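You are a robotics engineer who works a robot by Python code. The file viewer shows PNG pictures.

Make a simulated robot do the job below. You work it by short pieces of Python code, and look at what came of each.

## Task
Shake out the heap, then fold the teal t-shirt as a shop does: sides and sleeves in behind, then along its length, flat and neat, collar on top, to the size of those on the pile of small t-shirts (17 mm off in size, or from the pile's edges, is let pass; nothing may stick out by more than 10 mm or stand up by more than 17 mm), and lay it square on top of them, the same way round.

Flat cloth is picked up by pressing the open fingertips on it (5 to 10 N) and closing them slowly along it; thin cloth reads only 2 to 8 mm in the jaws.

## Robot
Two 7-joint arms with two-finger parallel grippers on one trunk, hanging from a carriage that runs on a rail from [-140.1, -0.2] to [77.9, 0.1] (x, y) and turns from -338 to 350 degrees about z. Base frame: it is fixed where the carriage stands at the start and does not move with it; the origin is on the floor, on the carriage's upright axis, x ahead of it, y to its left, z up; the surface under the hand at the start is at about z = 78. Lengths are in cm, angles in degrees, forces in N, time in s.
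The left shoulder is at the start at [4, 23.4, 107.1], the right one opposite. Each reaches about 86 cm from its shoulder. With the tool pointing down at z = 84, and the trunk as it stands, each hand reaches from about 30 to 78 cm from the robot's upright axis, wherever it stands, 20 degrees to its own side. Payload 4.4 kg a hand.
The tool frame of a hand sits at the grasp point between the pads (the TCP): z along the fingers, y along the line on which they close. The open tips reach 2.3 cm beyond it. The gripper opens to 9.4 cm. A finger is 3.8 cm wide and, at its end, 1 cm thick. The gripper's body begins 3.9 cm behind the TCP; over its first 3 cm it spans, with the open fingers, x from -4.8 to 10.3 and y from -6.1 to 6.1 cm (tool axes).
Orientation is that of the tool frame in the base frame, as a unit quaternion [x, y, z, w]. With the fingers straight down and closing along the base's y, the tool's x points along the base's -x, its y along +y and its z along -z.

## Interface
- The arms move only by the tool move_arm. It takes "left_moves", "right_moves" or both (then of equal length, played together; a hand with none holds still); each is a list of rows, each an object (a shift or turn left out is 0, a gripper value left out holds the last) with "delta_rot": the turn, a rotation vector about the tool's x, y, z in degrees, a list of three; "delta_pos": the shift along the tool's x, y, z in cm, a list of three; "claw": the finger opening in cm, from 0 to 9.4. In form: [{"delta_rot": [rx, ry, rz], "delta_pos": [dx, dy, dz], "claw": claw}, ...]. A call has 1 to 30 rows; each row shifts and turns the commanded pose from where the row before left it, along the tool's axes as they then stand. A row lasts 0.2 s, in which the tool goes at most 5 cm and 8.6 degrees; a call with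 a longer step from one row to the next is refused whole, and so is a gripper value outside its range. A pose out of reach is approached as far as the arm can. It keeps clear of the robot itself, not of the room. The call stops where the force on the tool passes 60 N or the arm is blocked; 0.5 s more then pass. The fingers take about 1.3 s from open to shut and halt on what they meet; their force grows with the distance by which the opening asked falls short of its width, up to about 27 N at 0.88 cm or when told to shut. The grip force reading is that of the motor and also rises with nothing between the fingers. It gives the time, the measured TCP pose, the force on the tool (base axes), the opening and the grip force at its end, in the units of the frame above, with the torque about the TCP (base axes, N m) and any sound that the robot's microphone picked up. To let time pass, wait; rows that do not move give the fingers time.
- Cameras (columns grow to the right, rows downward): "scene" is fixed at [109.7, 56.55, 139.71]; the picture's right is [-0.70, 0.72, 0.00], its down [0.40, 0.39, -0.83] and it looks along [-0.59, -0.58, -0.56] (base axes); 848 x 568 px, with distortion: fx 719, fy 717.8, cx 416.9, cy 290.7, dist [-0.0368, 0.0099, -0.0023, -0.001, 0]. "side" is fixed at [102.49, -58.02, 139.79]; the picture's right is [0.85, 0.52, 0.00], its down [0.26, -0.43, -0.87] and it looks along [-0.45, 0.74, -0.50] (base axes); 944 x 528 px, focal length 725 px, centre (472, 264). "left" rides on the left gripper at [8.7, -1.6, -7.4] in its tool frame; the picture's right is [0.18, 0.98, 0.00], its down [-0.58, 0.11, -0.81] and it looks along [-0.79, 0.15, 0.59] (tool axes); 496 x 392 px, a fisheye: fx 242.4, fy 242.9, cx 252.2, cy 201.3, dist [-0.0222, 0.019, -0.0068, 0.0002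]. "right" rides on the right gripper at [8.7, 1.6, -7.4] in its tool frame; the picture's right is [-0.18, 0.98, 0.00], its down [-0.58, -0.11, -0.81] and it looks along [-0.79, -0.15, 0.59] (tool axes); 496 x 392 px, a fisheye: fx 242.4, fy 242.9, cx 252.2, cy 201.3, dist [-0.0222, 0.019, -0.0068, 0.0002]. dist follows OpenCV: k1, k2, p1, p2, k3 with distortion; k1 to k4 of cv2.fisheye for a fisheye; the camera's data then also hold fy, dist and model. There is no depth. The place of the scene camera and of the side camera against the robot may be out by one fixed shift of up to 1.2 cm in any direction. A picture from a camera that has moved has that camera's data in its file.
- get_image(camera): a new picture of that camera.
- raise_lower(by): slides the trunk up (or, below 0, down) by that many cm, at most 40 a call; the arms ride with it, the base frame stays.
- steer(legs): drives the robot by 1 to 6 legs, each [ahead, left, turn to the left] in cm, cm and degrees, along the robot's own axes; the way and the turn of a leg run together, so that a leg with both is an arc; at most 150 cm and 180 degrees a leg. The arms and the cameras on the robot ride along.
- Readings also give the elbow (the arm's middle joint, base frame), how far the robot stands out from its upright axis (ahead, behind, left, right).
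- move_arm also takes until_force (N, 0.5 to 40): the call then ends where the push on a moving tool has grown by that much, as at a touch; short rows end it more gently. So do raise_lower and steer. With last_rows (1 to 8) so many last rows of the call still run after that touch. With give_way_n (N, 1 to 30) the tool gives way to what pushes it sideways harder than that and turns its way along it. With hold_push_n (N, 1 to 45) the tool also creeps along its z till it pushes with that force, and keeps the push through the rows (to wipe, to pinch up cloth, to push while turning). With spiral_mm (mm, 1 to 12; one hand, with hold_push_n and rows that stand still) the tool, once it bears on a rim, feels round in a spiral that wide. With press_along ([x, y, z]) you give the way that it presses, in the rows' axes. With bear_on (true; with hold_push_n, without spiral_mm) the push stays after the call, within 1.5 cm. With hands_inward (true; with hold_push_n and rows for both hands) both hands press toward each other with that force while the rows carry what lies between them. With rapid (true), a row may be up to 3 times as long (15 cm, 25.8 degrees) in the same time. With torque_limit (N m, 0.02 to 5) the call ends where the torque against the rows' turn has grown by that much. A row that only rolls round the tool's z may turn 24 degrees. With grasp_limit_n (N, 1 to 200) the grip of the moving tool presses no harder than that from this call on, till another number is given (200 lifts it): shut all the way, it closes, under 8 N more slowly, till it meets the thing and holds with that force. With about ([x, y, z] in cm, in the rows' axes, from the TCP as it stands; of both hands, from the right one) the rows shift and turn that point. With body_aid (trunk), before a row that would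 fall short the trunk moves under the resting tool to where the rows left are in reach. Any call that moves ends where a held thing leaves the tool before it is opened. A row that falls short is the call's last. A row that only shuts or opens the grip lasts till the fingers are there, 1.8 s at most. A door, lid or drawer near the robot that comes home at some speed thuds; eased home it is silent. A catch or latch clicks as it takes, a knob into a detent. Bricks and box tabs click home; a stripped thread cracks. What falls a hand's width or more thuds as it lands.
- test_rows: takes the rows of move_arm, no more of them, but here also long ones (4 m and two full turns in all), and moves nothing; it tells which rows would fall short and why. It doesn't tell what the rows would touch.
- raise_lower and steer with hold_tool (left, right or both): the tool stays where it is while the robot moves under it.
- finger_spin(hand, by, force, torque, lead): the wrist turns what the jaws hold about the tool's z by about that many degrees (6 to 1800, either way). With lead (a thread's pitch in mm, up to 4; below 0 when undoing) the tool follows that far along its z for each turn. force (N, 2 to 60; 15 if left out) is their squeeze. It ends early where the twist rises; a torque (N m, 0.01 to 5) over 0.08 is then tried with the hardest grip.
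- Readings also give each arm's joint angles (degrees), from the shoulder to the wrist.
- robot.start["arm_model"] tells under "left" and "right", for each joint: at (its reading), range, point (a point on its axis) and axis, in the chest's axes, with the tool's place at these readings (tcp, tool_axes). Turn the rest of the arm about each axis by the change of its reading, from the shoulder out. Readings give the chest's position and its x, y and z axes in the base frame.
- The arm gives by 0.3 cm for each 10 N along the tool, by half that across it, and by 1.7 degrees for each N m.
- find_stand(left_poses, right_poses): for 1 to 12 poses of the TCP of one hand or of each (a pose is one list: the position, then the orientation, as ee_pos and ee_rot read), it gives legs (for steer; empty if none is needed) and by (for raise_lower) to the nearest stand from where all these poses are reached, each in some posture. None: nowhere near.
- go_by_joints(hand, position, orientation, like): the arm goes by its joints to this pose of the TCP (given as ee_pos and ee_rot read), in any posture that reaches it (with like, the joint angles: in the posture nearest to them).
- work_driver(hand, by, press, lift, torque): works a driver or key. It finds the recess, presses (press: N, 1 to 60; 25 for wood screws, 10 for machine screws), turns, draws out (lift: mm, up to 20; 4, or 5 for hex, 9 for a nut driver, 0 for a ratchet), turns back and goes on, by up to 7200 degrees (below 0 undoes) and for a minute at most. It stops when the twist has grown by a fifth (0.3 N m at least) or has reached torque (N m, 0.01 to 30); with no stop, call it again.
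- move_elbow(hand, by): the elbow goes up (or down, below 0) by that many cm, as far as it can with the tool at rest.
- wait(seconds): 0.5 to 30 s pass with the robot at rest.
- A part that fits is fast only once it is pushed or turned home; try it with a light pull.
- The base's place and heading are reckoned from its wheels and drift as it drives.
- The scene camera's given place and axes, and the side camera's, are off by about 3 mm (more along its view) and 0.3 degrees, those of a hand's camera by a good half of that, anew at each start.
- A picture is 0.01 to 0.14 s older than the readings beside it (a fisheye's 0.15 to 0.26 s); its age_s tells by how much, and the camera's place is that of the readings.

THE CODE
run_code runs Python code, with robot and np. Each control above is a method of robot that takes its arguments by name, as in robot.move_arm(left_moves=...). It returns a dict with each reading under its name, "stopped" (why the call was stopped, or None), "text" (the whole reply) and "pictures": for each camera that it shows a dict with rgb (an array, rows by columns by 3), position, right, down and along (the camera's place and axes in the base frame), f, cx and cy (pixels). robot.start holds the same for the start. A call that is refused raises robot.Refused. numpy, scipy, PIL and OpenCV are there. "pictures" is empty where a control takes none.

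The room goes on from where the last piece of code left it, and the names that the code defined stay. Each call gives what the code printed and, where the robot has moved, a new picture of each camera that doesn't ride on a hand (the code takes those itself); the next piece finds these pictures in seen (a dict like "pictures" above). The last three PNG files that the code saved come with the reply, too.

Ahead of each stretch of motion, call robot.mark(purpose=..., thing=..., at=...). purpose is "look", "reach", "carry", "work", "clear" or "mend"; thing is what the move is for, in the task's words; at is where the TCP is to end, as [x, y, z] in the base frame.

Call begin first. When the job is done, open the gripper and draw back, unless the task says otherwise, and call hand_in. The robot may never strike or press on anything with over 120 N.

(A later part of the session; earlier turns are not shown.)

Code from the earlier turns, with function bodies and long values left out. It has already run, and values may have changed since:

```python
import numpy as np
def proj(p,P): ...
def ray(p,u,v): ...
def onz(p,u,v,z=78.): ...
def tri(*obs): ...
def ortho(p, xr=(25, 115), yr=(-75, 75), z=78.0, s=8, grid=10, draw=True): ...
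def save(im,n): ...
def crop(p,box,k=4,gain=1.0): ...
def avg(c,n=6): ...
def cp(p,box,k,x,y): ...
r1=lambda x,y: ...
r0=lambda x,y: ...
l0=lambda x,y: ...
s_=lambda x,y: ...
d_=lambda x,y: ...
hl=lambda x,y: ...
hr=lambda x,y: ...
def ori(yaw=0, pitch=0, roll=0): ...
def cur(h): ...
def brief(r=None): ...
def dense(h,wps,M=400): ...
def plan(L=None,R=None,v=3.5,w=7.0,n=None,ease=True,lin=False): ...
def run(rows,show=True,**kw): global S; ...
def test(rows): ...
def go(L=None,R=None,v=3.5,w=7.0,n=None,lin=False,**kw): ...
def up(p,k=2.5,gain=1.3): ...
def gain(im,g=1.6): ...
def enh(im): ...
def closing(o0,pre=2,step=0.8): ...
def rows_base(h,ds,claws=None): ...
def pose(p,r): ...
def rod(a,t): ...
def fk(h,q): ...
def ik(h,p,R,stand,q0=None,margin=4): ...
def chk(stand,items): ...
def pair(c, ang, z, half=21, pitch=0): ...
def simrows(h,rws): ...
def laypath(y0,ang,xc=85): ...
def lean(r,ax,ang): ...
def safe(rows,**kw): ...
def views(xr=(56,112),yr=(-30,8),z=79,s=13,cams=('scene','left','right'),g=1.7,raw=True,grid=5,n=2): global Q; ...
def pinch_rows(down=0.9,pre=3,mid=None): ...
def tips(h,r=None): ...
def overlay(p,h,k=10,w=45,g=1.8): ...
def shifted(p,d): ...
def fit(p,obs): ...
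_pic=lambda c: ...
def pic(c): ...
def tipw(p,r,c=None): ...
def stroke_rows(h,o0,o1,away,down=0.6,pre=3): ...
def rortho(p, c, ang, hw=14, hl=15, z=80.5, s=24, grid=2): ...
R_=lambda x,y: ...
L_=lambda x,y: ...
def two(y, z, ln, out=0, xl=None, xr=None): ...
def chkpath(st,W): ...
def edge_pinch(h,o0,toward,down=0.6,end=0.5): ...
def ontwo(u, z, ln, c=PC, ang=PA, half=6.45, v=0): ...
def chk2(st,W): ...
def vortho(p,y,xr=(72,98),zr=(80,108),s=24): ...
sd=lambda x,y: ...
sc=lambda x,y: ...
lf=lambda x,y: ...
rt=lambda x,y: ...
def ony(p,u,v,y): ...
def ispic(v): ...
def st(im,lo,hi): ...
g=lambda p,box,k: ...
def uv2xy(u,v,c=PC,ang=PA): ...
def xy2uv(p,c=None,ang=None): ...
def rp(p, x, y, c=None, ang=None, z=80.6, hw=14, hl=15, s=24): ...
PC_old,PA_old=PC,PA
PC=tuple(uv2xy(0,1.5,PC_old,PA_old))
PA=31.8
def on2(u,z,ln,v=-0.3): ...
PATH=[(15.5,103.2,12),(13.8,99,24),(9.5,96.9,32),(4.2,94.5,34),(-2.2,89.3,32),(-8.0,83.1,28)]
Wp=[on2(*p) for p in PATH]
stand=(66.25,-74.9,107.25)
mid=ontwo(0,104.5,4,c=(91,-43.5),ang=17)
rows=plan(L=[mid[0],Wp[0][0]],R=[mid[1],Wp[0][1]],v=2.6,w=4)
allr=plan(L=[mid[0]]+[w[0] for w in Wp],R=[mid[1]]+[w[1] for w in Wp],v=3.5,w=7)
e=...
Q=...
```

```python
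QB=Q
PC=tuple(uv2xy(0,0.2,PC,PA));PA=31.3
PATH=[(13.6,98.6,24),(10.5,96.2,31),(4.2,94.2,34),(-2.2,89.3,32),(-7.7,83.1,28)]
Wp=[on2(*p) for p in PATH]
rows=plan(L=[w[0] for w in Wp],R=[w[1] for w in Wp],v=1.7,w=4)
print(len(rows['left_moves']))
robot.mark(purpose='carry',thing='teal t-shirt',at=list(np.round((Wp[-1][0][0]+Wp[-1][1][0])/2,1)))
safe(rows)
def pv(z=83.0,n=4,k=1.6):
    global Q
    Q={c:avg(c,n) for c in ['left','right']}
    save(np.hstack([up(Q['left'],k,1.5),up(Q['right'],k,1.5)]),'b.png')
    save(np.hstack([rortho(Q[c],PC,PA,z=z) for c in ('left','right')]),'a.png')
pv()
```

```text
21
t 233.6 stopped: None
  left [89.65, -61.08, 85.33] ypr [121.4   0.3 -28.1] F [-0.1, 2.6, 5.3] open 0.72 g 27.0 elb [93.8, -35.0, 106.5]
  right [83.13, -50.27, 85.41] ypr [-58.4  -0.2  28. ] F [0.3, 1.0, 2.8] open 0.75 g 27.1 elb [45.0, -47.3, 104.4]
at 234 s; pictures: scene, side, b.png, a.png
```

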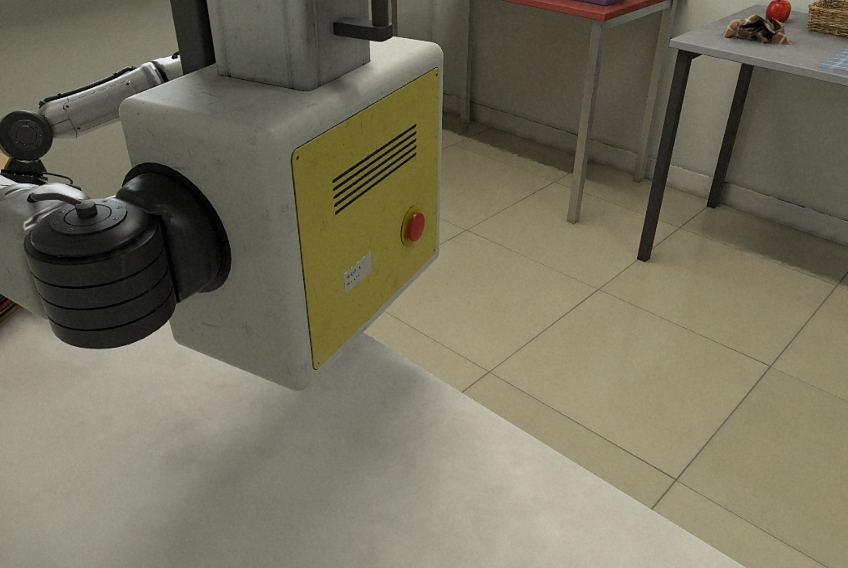

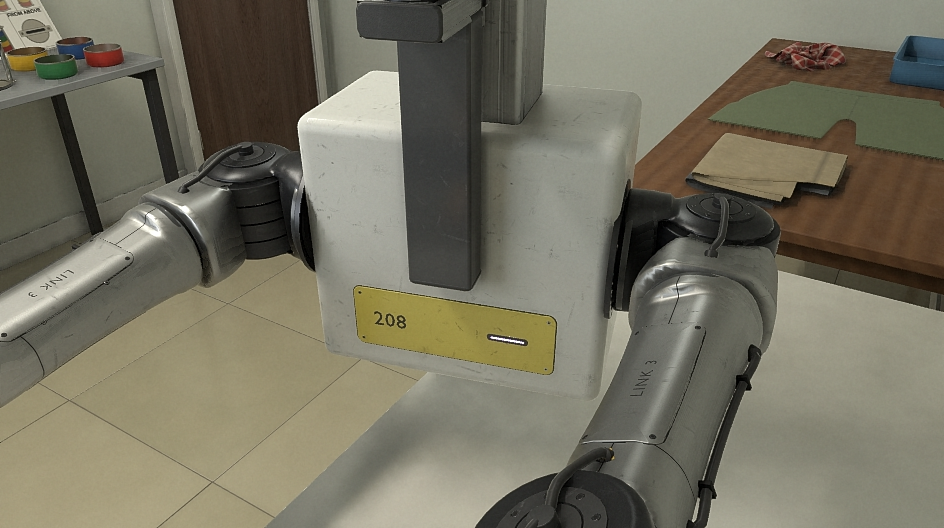

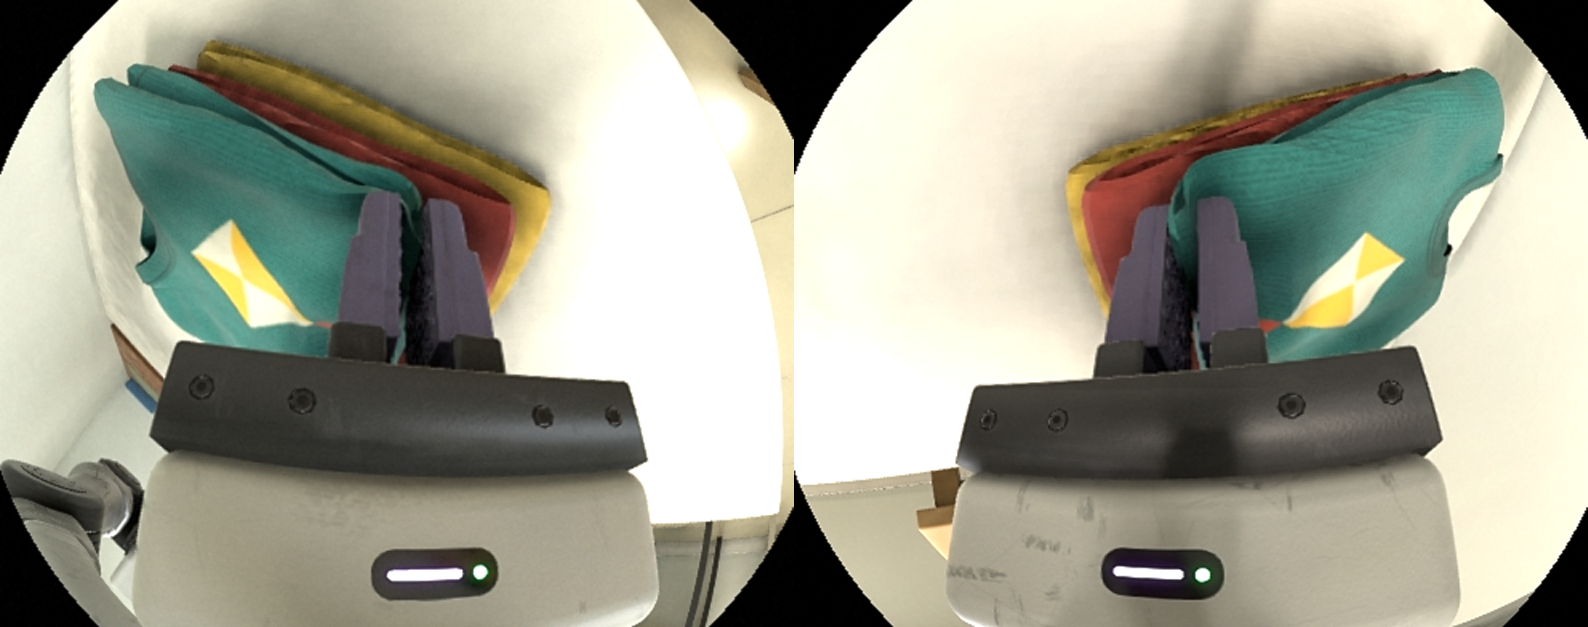

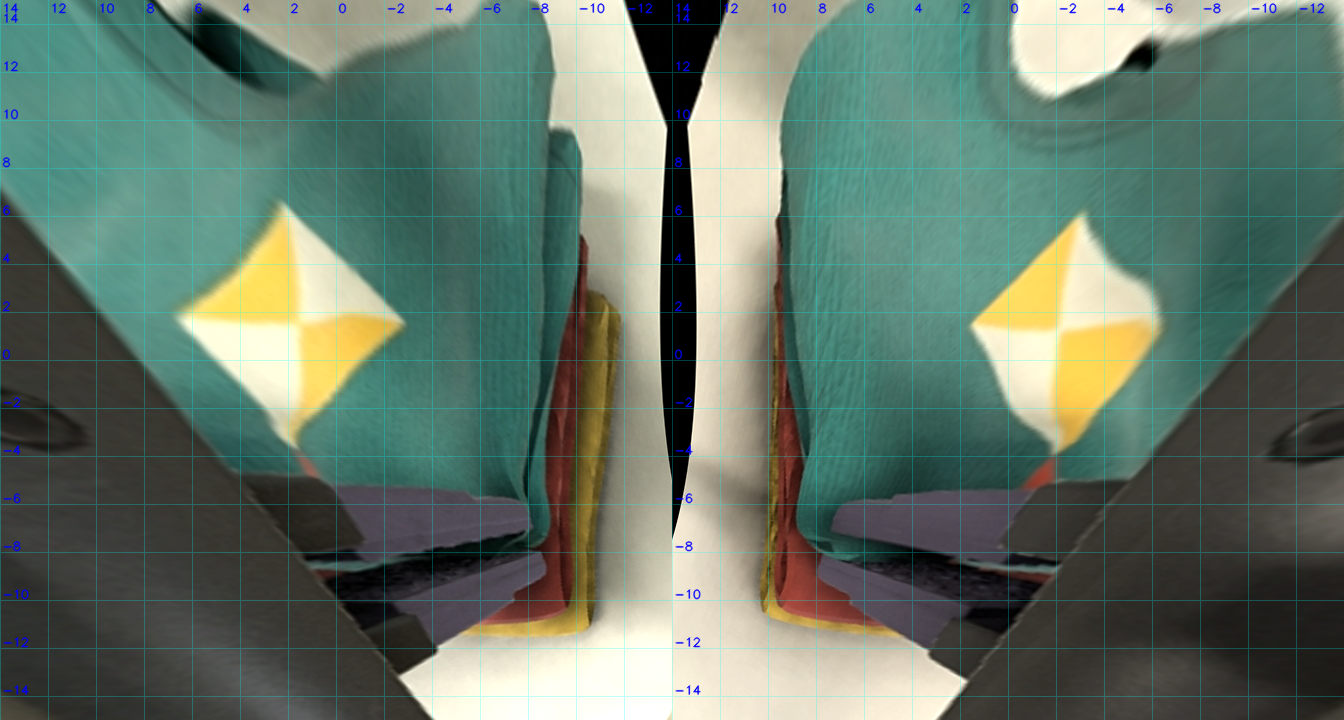

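```python
Q={c:avg(c,6) for c in ['left','right']}
save(crop(Q['left'],(45,15,355,235),4.5,1.7),'a.png')
save(crop(Q['right'],(155,25,465,245),4.5,1.6),'b.png')
print([xy2uv(Q[c]['position']) for c in Q])
```

```text
[array([-10.82, -15.3 ,  92.64]), array([-10.81,  14.62,  92.79])]
at 234 s; pictures: a.png, b.png
```

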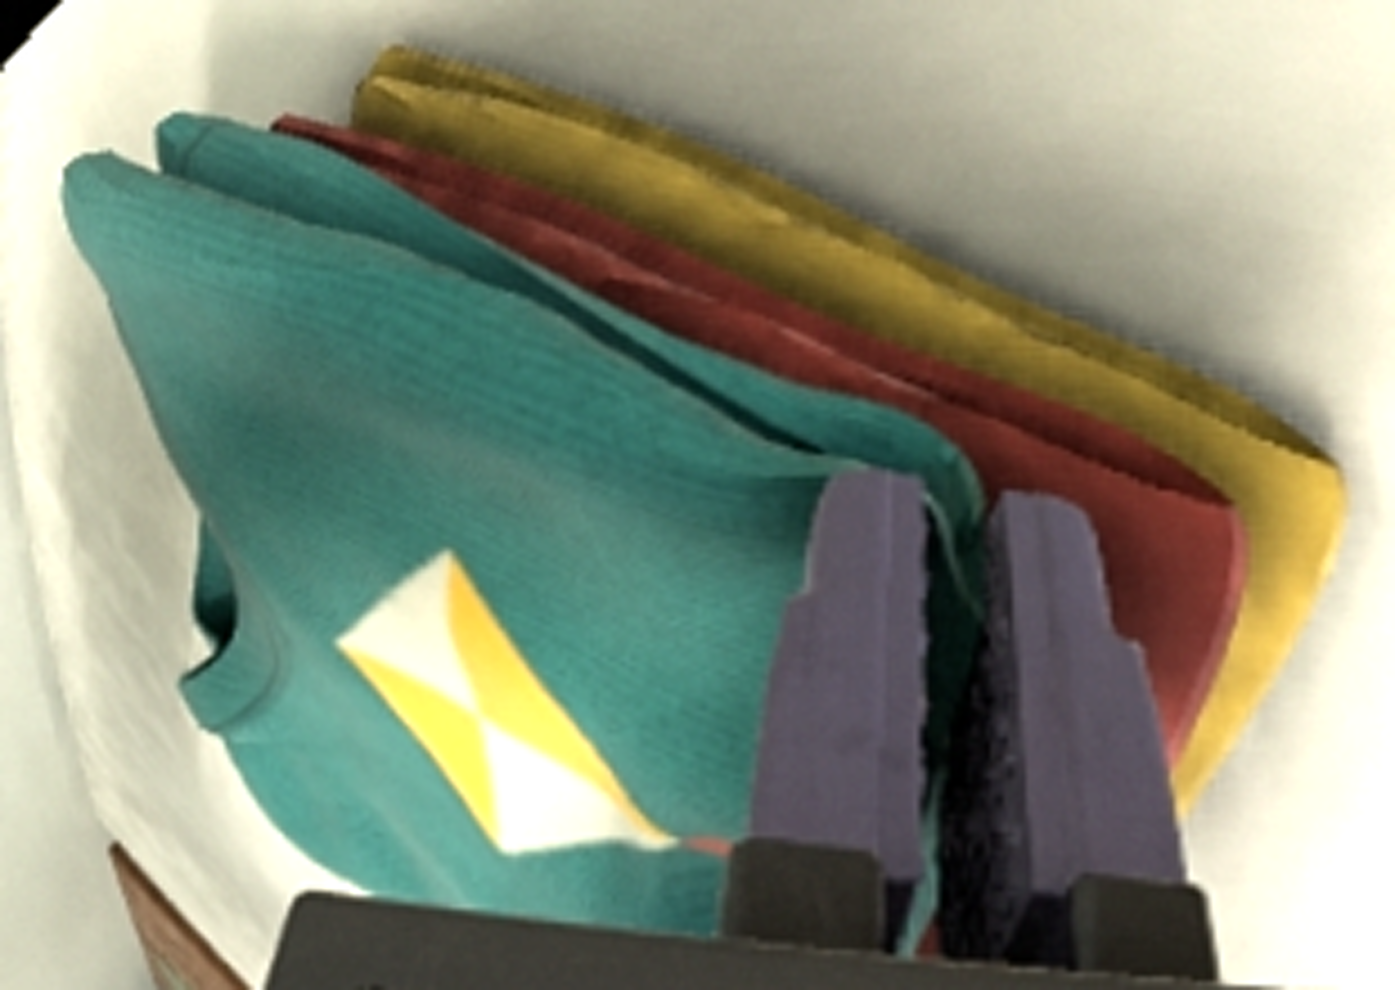

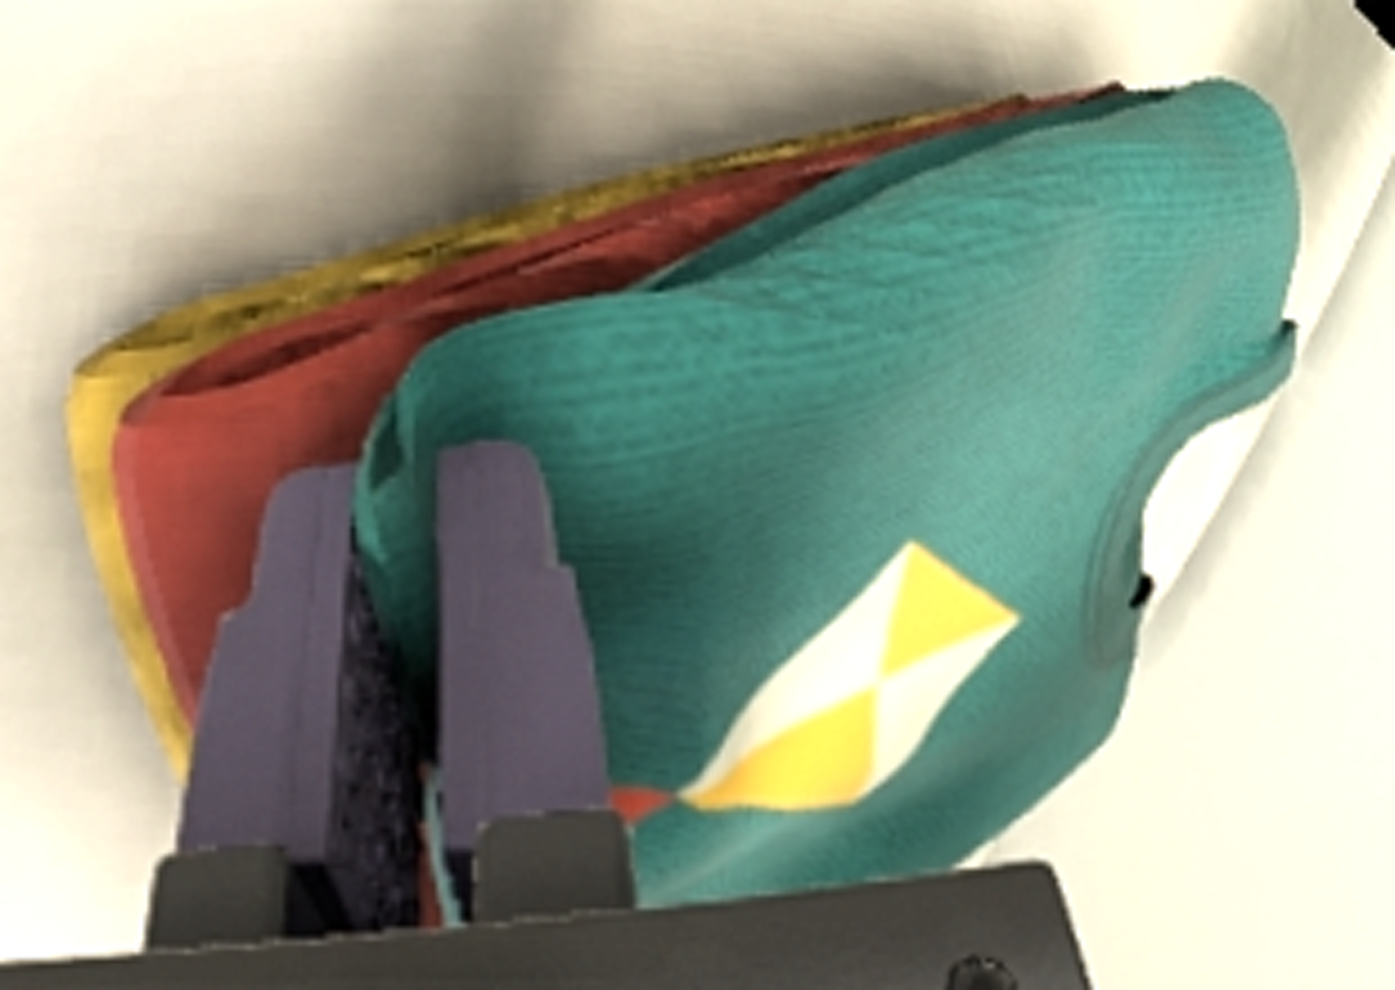

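```python
lf=lambda x,y:cp(Q['left'],(45,15),4.5,x,y); rt=lambda x,y:cp(Q['right'],(155,25),4.5,x,y)
pts={'kite c':[lf(480,722),rt(877,682)],'kite top':[lf(337,642),rt(1020,618)],'kite bot':[lf(682,843),rt(680,797)],'kite far':[lf(448,548),rt(856,803)],'kite near':[lf(503,853),rt(911,541)],
'near neck in':[lf(180,685),rt(1290,375)],'near neck out':[lf(205,727),rt(1295,322)],'collar apex':[lf(287,640),rt(1088,570)],'far sh':[lf(68,175),rt(1115,735)]}
for k,v in pts.items(): 
    t=tri(*v);print(k,xy2uv(t[0]),t[1])
def onzs(c,zs): return [xy2uv(onz(*c,z)).tolist() for z in zs]
print('hem far',onzs(lf(160,125),(81.5,82,82.5,83)))
print('red sh far',onzs(lf(275,120),(80,80.5,81)))
print('red fold far',onzs(lf(1240,505),(80,80.5,81)))
print('red fold near',onzs(rt(120,415),(80,80.5,81)))
print('red sh near',onzs(rt(1120,85),(80,80.5,81)))
print('yellow fold far',onzs(lf(1340,465),(78.5,79,79.5)))
print('far sh',onzs(lf(68,175),(82.5,83,83.5,84)))
print('near sh',onzs(rt(1230,80),(82.5,83,83.5,84)))
```

```text
kite c [-4.00e-02 -3.30e-01  8.41e+01] [0.08, 0.08]
kite top [ 3.75 -0.55 84.44] [0.05, 0.05]
kite bot [-4.61 -0.25 84.06] [0.02, 0.02]
kite far [ 0.11 -4.31 84.04] [0.06, 0.06]
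kite near [-0.2   3.36 84.4 ] [0.04, 0.04]
near neck in [10.72  3.82 85.6 ] [0.01, 0.01]
near neck out [10.28  5.18 85.54] [0.04, 0.04]
collar apex [ 5.45  0.13 84.7 ] [0.02, 0.02]
far sh [11.05 -9.28 84.46] [0.09, 0.09]
hem far [[12.41, -9.07, 81.5], [11.37, -9.35, 82.0], [10.33, -9.63, 82.5], [9.28, -9.91, 83.0]]
red sh far [[9.95, -8.83, 80.0], [9.13, -9.09, 80.5], [8.31, -9.35, 81.0]]
red fold far [[-10.26, -7.92, 80.0], [-10.28, -8.21, 80.5], [-10.3, -8.51, 81.0]]
red fold near [[-10.12, 7.95, 80.0], [-10.15, 8.21, 80.5], [-10.18, 8.48, 81.0]]
red sh near [[11.06, 8.07, 80.0], [10.21, 8.33, 80.5], [9.35, 8.58, 81.0]]
yellow fold far [[-11.23, -8.42, 78.5], [-11.21, -8.66, 79.0], [-11.2, -8.91, 79.5]]
far sh [[15.97, -7.92, 82.5], [14.65, -8.29, 83.0], [13.33, -8.65, 83.5], [12.01, -9.01, 84.0]]
near sh [[11.31, 9.12, 82.5], [10.23, 9.39, 83.0], [9.16, 9.66, 83.5], [8.08, 9.92, 84.0]]
at 234 s; pictures: none, as the robot has not moved
```

```python
w=on2(-8.4,83.25,28)
rows=plan(L=[w[0]],R=[w[1]],n=2,ease=False)
for k in rows: rows[k]+=[{},{'claw':2.0},{},{}]
robot.mark(purpose='carry',thing='teal t-shirt',at=list(np.round((w[0][0]+w[1][0])/2,1)))
ok=safe(rows)
if ok:
    W=[on2(-10.4,84.2,20),on2(-12.2,84.7,12),on2(-10,90,5),on2(-4,95,0)]
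    robot.mark(purpose='clear',thing='teal t-shirt',at=list(np.round((W[-1][0][0]+W[-1][1][0])/2,1)))
    rows=plan(L=[w[0] for w in W],R=[w[1] for w in W],v=1.7,w=4)
    print(len(rows['left_moves']))
    safe(rows)
pv(z=84)
```

```text
t 240.3 stopped: None
  left [89.1, -61.57, 85.2] ypr [ 1.209e+02  1.000e-01 -2.760e+01] F [-1.0, 1.1, 1.7] open 2.01 g 0.1 elb [92.8, -35.0, 106.1]
  right [82.34, -50.49, 85.18] ypr [-58.8   0.2  27.6] F [-1.5, -1.0, 0.6] open 2.04 g 0.0 elb [44.3, -47.3, 104.4]
14
t 243.8 stopped: None
  left [93.76, -58.63, 97.28] ypr [ 1.215e+02 -1.000e-01 -2.000e-01] F [-0.4, -0.4, 0.6] open 2.01 g 0.0 elb [108.6, -29.5, 114.2]
  right [87.12, -47.65, 97.27] ypr [-58.7  -0.    0.3] F [-0.1, -2.0, -1.4] open 2.04 g 0.1 elb [54.6, -44.9, 116.4]
at 244 s; pictures: scene, side, b.png, a.png
```

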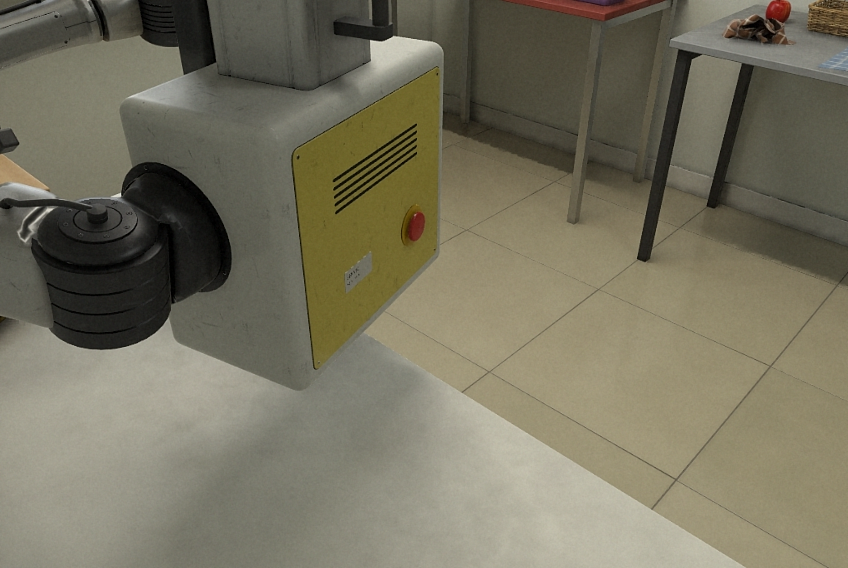

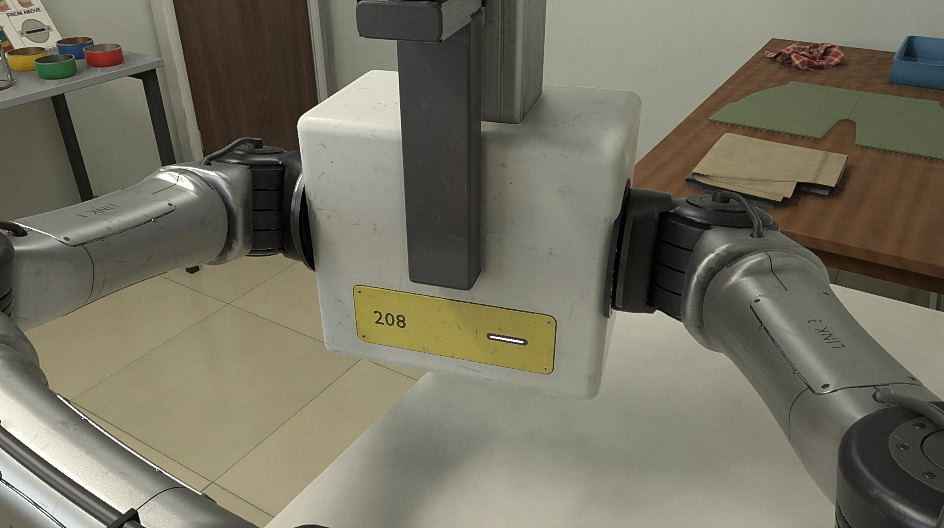

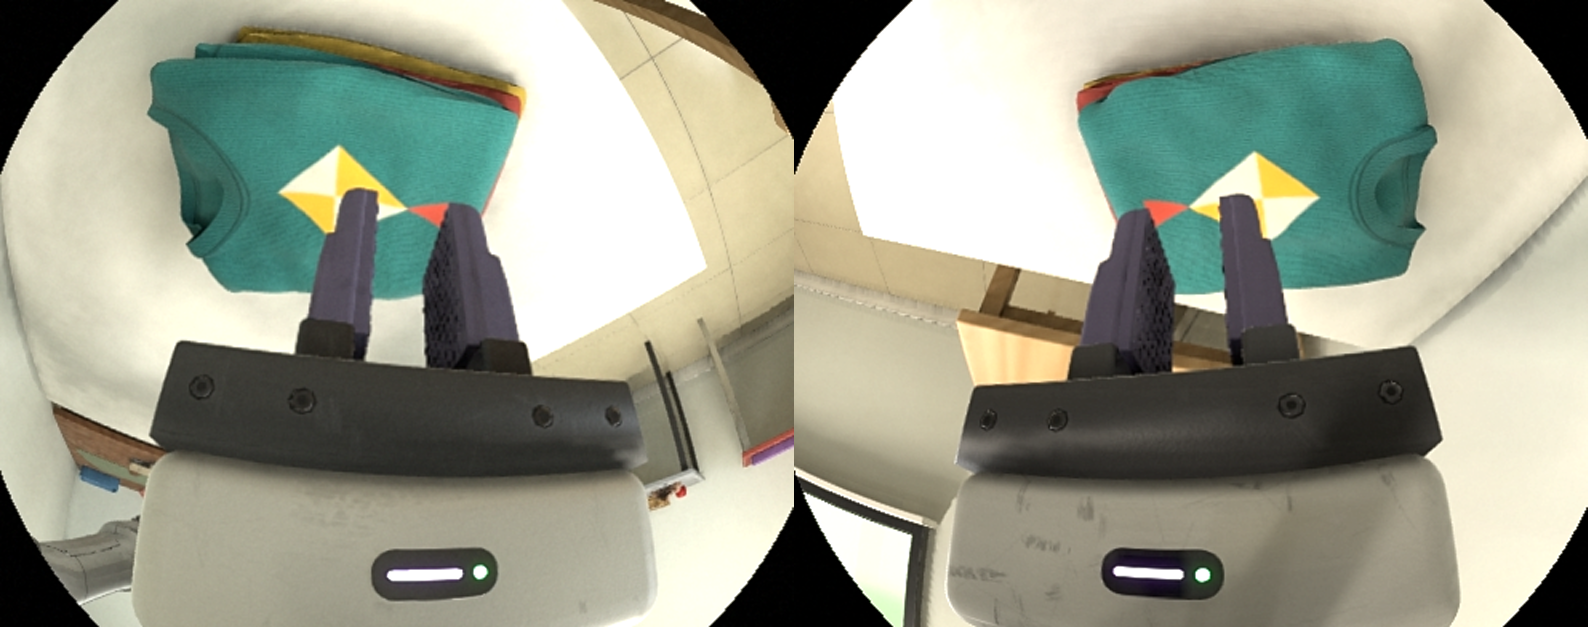

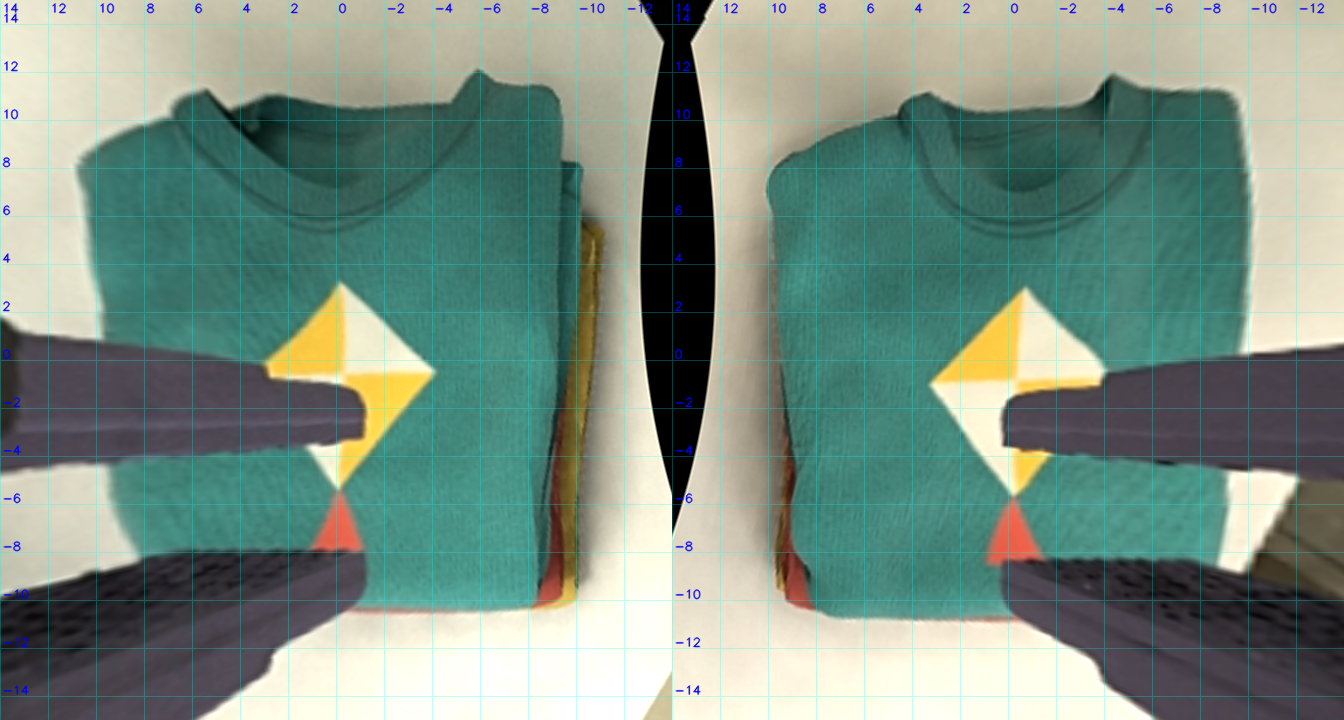

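```python
Q={c:avg(c,8) for c in ['left','right']}
QC=Q
save(crop(Q['left'],(80,5,340,195),5.4,1.9),'a.png')
save(crop(Q['right'],(165,10,425,200),5.4,1.9),'b.png')
print([xy2uv(Q[c]['position']) for c in Q])
```

```text
[array([ -2.31, -15.26, 104.78]), array([ -2.34,  14.81, 104.78])]
at 244 s; pictures: a.png, b.png
```

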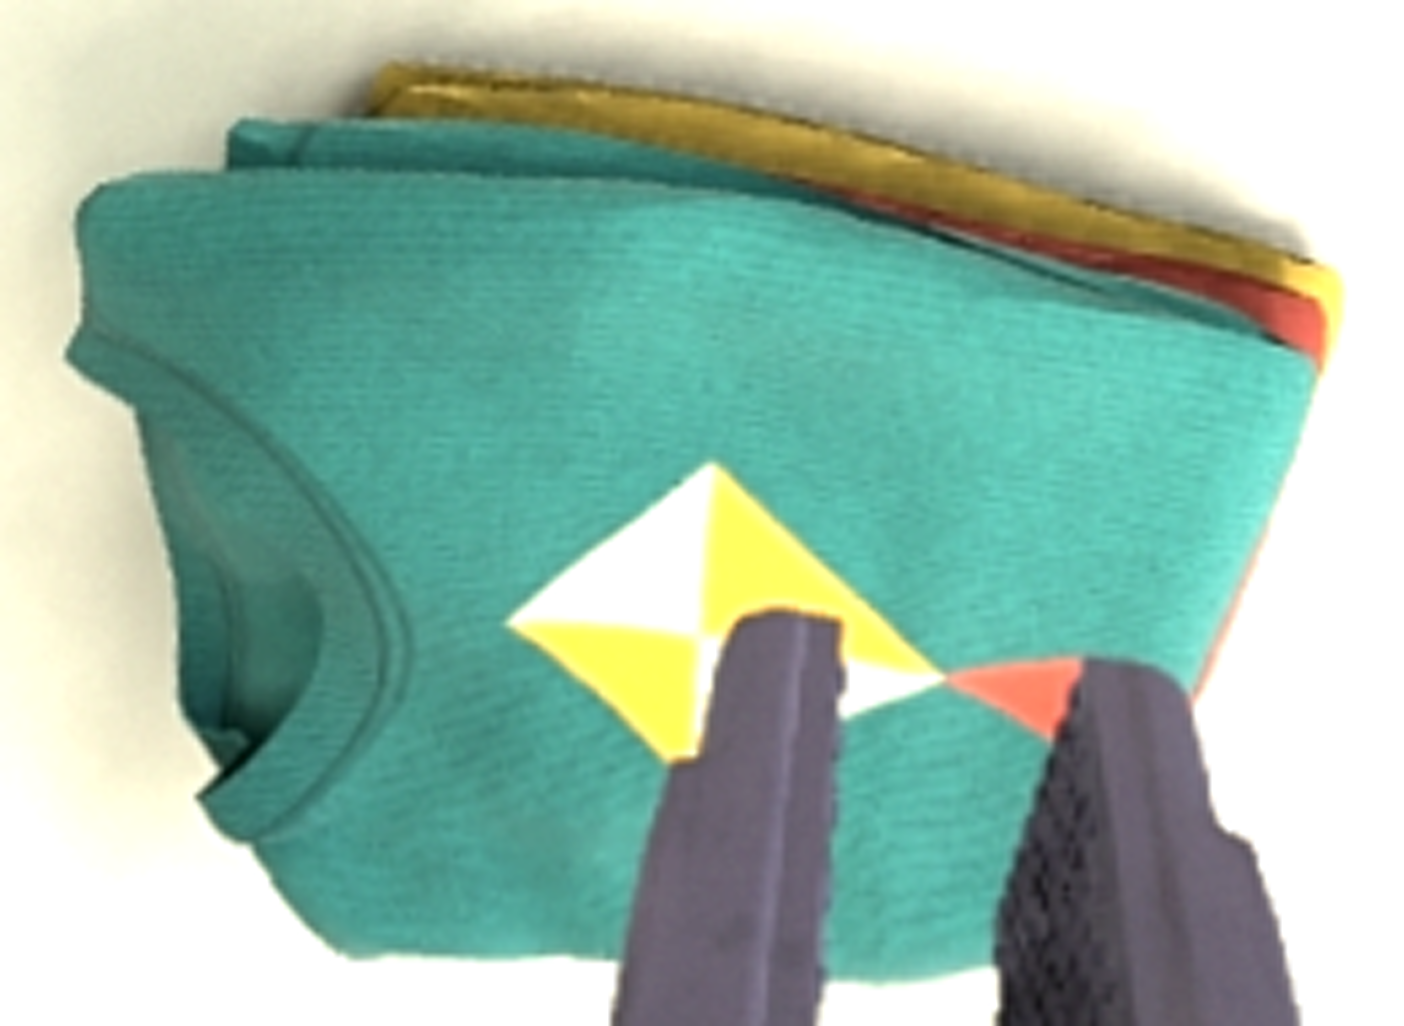

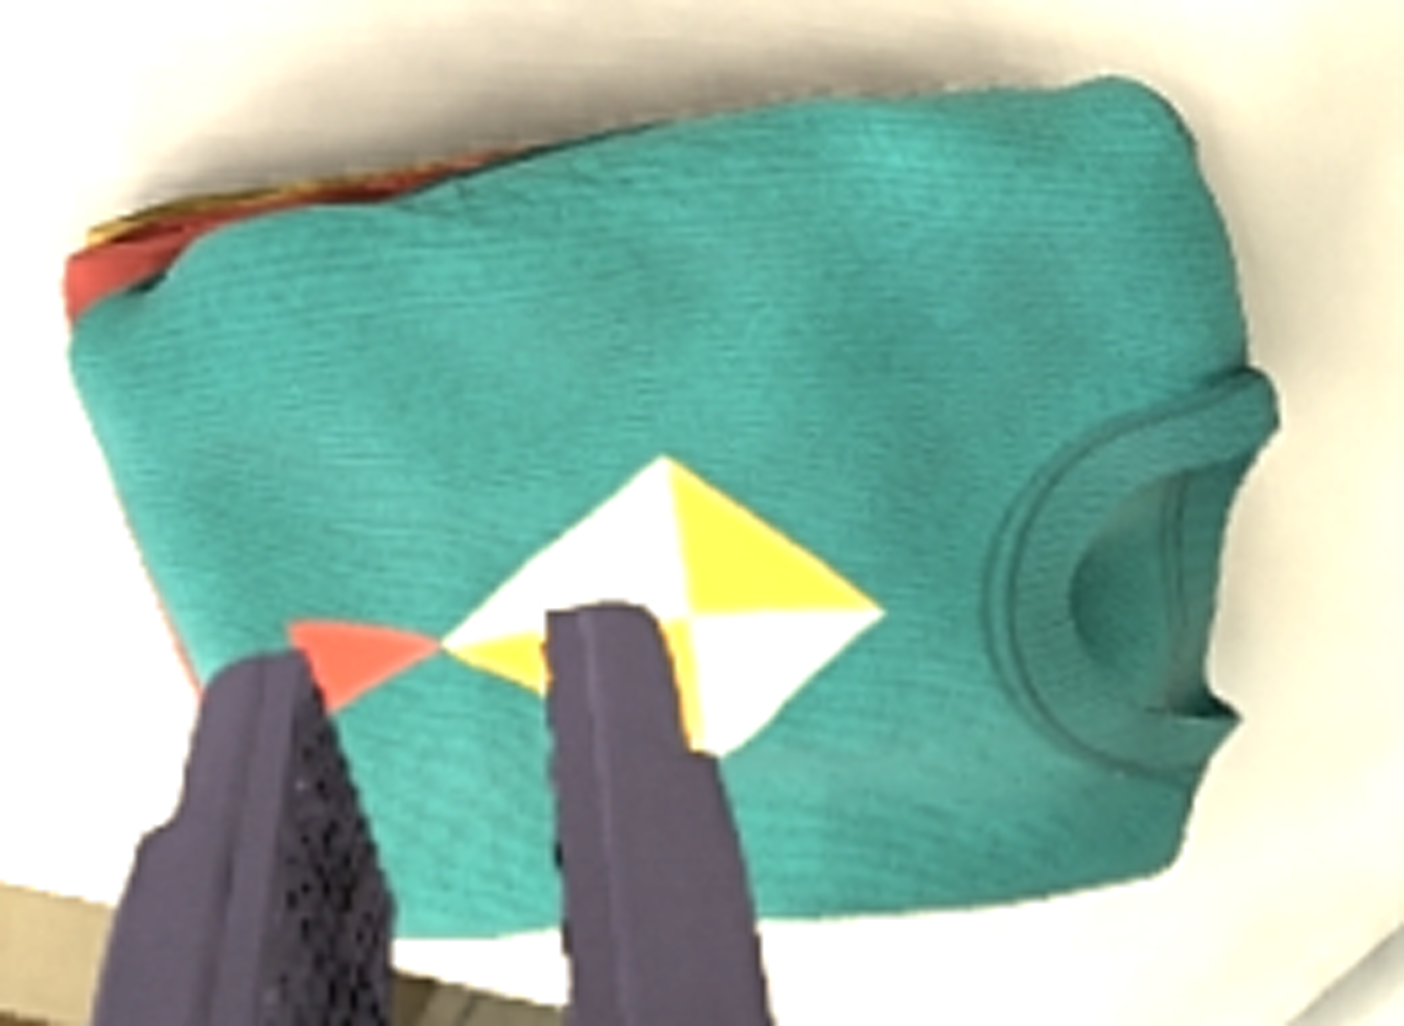

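```python
lf=lambda x,y:cp(Q['left'],(80,5),5.4,x,y); rt=lambda x,y:cp(Q['right'],(165,10),5.4,x,y)
pts={'kite c':[lf(700,635),rt(692,615)],'kite top':[lf(505,625),rt(886,611)],'kite bot':[lf(947,679),rt(441,646)],'kite far':[lf(713,460),rt(712,762)],'kite near':[lf(685,778),rt(665,455)],
'near neck in':[lf(197,797),rt(1280,425)],'near neck out':[lf(232,838),rt(1262,372)],'collar apex':[lf(410,650),rt(985,610)],'collar in apex':[lf(322,630),rt(1070,605)],'far neck in':[lf(66,355),rt(1243,717)],'far neck out':[lf(84,322),rt(1200,778)],'far sh':[lf(85,200),rt(1178,865)],'near sh':[lf(345,958),rt(1150,90)],
'back collar mid':[lf(175,590),rt(1212,590)],'back seam mid':[lf(240,600),rt(1172,590)]}
for k,v in pts.items(): 
    t=tri(*v);print(k,xy2uv(t[0]).tolist(),t[1])
print('hem far',onzs(lf(232,122),(81.5,82,82.5,83)))
print('far fold',onzs(lf(1316,365),(82.5,83,83.5,84)))
print('near fold',onzs(rt(72,335),(82.5,83,83.5,84)))
print('near sh',onzs(rt(1115,76),(82.5,83,83.5,84)))
for x,y in ((400,170),(700,192),(900,228),(1100,292)): print('far side',onzs(lf(x,y),(83,83.5,84)))
for x,y in ((500,122),(700,158)): print('far hem side',onzs(lf(x,y),(82,82.5)))
for x,y in ((250,220),(450,183),(650,128),(830,98),(1000,88)): print('near side',onzs(rt(x,y),(83,83.5,84)))
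for x,y in ((450,952),(600,962),(880,985)): print('near side L',onzs(lf(x,y),(84,84.5,85)))
for x,y in ((450,938),(850,917),(1050,897)): print('far side R',onzs(rt(x,y),(84,84.5,85)))
```

```text
kite c [-0.71, -0.34, 83.99] [0.09, 0.09]
kite top [3.07, -0.43, 84.4] [0.09, 0.09]
kite bot [-5.59, -0.17, 84.12] [0.11, 0.11]
kite far [-0.58, -4.24, 84.04] [0.06, 0.06]
kite near [-0.77, 3.32, 84.08] [0.21, 0.21]
near neck in [10.33, 4.06, 85.33] [0.02, 0.02]
near neck out [9.67, 5.18, 85.41] [0.0, 0.0]
collar apex [4.86, -0.11, 85.03] [0.06, 0.06]
collar in apex [6.77, -0.3, 84.8] [0.08, 0.08]
far neck in [12.83, -5.43, 82.79] [0.04, 0.04]
far neck out [11.57, -6.53, 83.7] [0.13, 0.13]
far sh [11.19, -9.06, 84.09] [0.07, 0.07]
near sh [7.68, 9.96, 84.55] [0.19, 0.19]
back collar mid [10.36, -0.62, 84.09] [0.08, 0.08]
back seam mid [9.06, -0.42, 84.2] [0.15, 0.15]
hem far [[9.38, -9.66, 81.5], [9.13, -9.78, 82.0], [8.88, -9.9, 82.5], [8.63, -10.02, 83.0]]
far fold [[-10.77, -7.74, 82.5], [-10.58, -7.91, 83.0], [-10.39, -8.07, 83.5], [-10.2, -8.24, 84.0]]
near fold [[-11.03, 7.32, 82.5], [-10.83, 7.48, 83.0], [-10.64, 7.65, 83.5], [-10.44, 7.82, 84.0]]
near sh [[7.78, 9.72, 82.5], [7.55, 9.84, 83.0], [7.32, 9.95, 83.5], [7.1, 10.06, 84.0]]
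far side [[5.49, -9.02, 83.0], [5.31, -9.16, 83.5], [5.13, -9.3, 84.0]]
far side [[0.33, -8.88, 83.0], [0.27, -9.03, 83.5], [0.21, -9.18, 84.0]]
far side [[-3.01, -8.7, 83.0], [-2.99, -8.85, 83.5], [-2.97, -9.0, 84.0]]
far side [[-6.5, -8.23, 83.0], [-6.41, -8.39, 83.5], [-6.31, -8.55, 84.0]]
far hem side [[4.04, -9.68, 82.0], [3.9, -9.8, 82.5]]
far hem side [[0.52, -9.23, 82.0], [0.46, -9.36, 82.5]]
near side [[-7.15, 8.73, 83.0], [-7.04, 8.87, 83.5], [-6.93, 9.01, 84.0]]
near side [[-3.79, 8.65, 83.0], [-3.76, 8.79, 83.5], [-3.73, 8.94, 84.0]]
near side [[-0.45, 9.13, 83.0], [-0.49, 9.26, 83.5], [-0.54, 9.39, 84.0]]
near side [[2.53, 9.42, 83.0], [2.42, 9.54, 83.5], [2.31, 9.67, 84.0]]
near side [[5.46, 9.54, 83.0], [5.28, 9.66, 83.5], [5.1, 9.79, 84.0]]
near side L [[5.19, 10.05, 84.0], [5.01, 9.44, 84.5], [4.83, 8.83, 85.0]]
near side L [[1.28, 9.78, 84.0], [1.19, 9.18, 84.5], [1.11, 8.58, 85.0]]
near side L [[-5.71, 9.4, 84.0], [-5.62, 8.81, 84.5], [-5.54, 8.21, 85.0]]
far side R [[-7.27, -8.94, 84.0], [-7.15, -8.37, 84.5], [-7.03, -7.8, 85.0]]
far side R [[2.56, -9.89, 84.0], [2.44, -9.3, 84.5], [2.33, -8.7, 85.0]]
far side R [[7.85, -9.94, 84.0], [7.6, -9.35, 84.5], [7.36, -8.75, 85.0]]
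at 244 s; pictures: none, as the robot has not moved
```

```python
def on3(u,z,ln=0,half=6.1,v=-0.2): return ontwo(u,z,ln,c=PC,ang=PA,half=half,v=v)
A=np.array([np.cos(np.radians(PA)),np.sin(np.radians(PA)),0]);B=np.array([-A[1],A[0],0])
W=[on3(-7.4,88.5),on3(-8.0,84.3)]
robot.mark(purpose='reach',thing='teal t-shirt',at=list(np.round((W[-1][0][0]+W[-1][1][0])/2,1)))
safe(plan(L=[w[0] for w in W],R=[w[1] for w in W],v=2.0,w=4))
def drag_rows(h,d,down=0.9,n=4,pre=3):
    p,r=cur(h);dd=r.inv().apply(d);dd[2]=0
    return [{'delta_pos':[0,0,down/2]} for i in range(2)]+[{} for i in range(pre)]+[{'delta_pos':(dd/n).round(3).tolist()} for i in range(n)]+[{},{}]
robot.mark(purpose='work',thing='teal t-shirt',at=list(np.round((W[-1][0][0]+W[-1][1][0])/2-0.9*A-[0,0,1.2],1)))
run({'left_moves':drag_rows('left',-1.15*A),'right_moves':drag_rows('right',-0.65*A)},hold_push_n=3)
for h in('left','right'): print(h,xy2uv(cur(h)[0]-[0,0,2.3]))
pv(z=84)
```

```text
t 245.8 stopped: None
  left [90.15, -60.35, 86.63] ypr [ 1.214e+02  3.000e-01 -1.000e-01] F [-0.1, 0.4, 2.2] open 2.01 g 0.2 elb [105.2, -31.9, 108.4]
  right [83.86, -49.92, 86.58] ypr [-58.8   0.   -0.3] F [-0.4, -0.9, 1.0] open 2.04 g 0.0 elb [52.4, -46.4, 110.9]
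t 248.3 stopped: None
  left [89.21, -61.01, 85.88] ypr [ 1.214e+02  3.000e-01 -1.000e-01] F [0.2, 0.8, 1.4] open 2.01 g 0.3 elb [104.0, -32.5, 107.7]
  right [83.35, -50.27, 85.64] ypr [-58.8   0.1  -0.1] F [0.9, -0.2, 1.5] open 1.95 g 0.1 elb [52.0, -46.6, 110.2]
left [-9.16 -6.34 83.58]
right [-8.59  5.88 83.34]
at 248 s; pictures: scene, side, b.png, a.png
```

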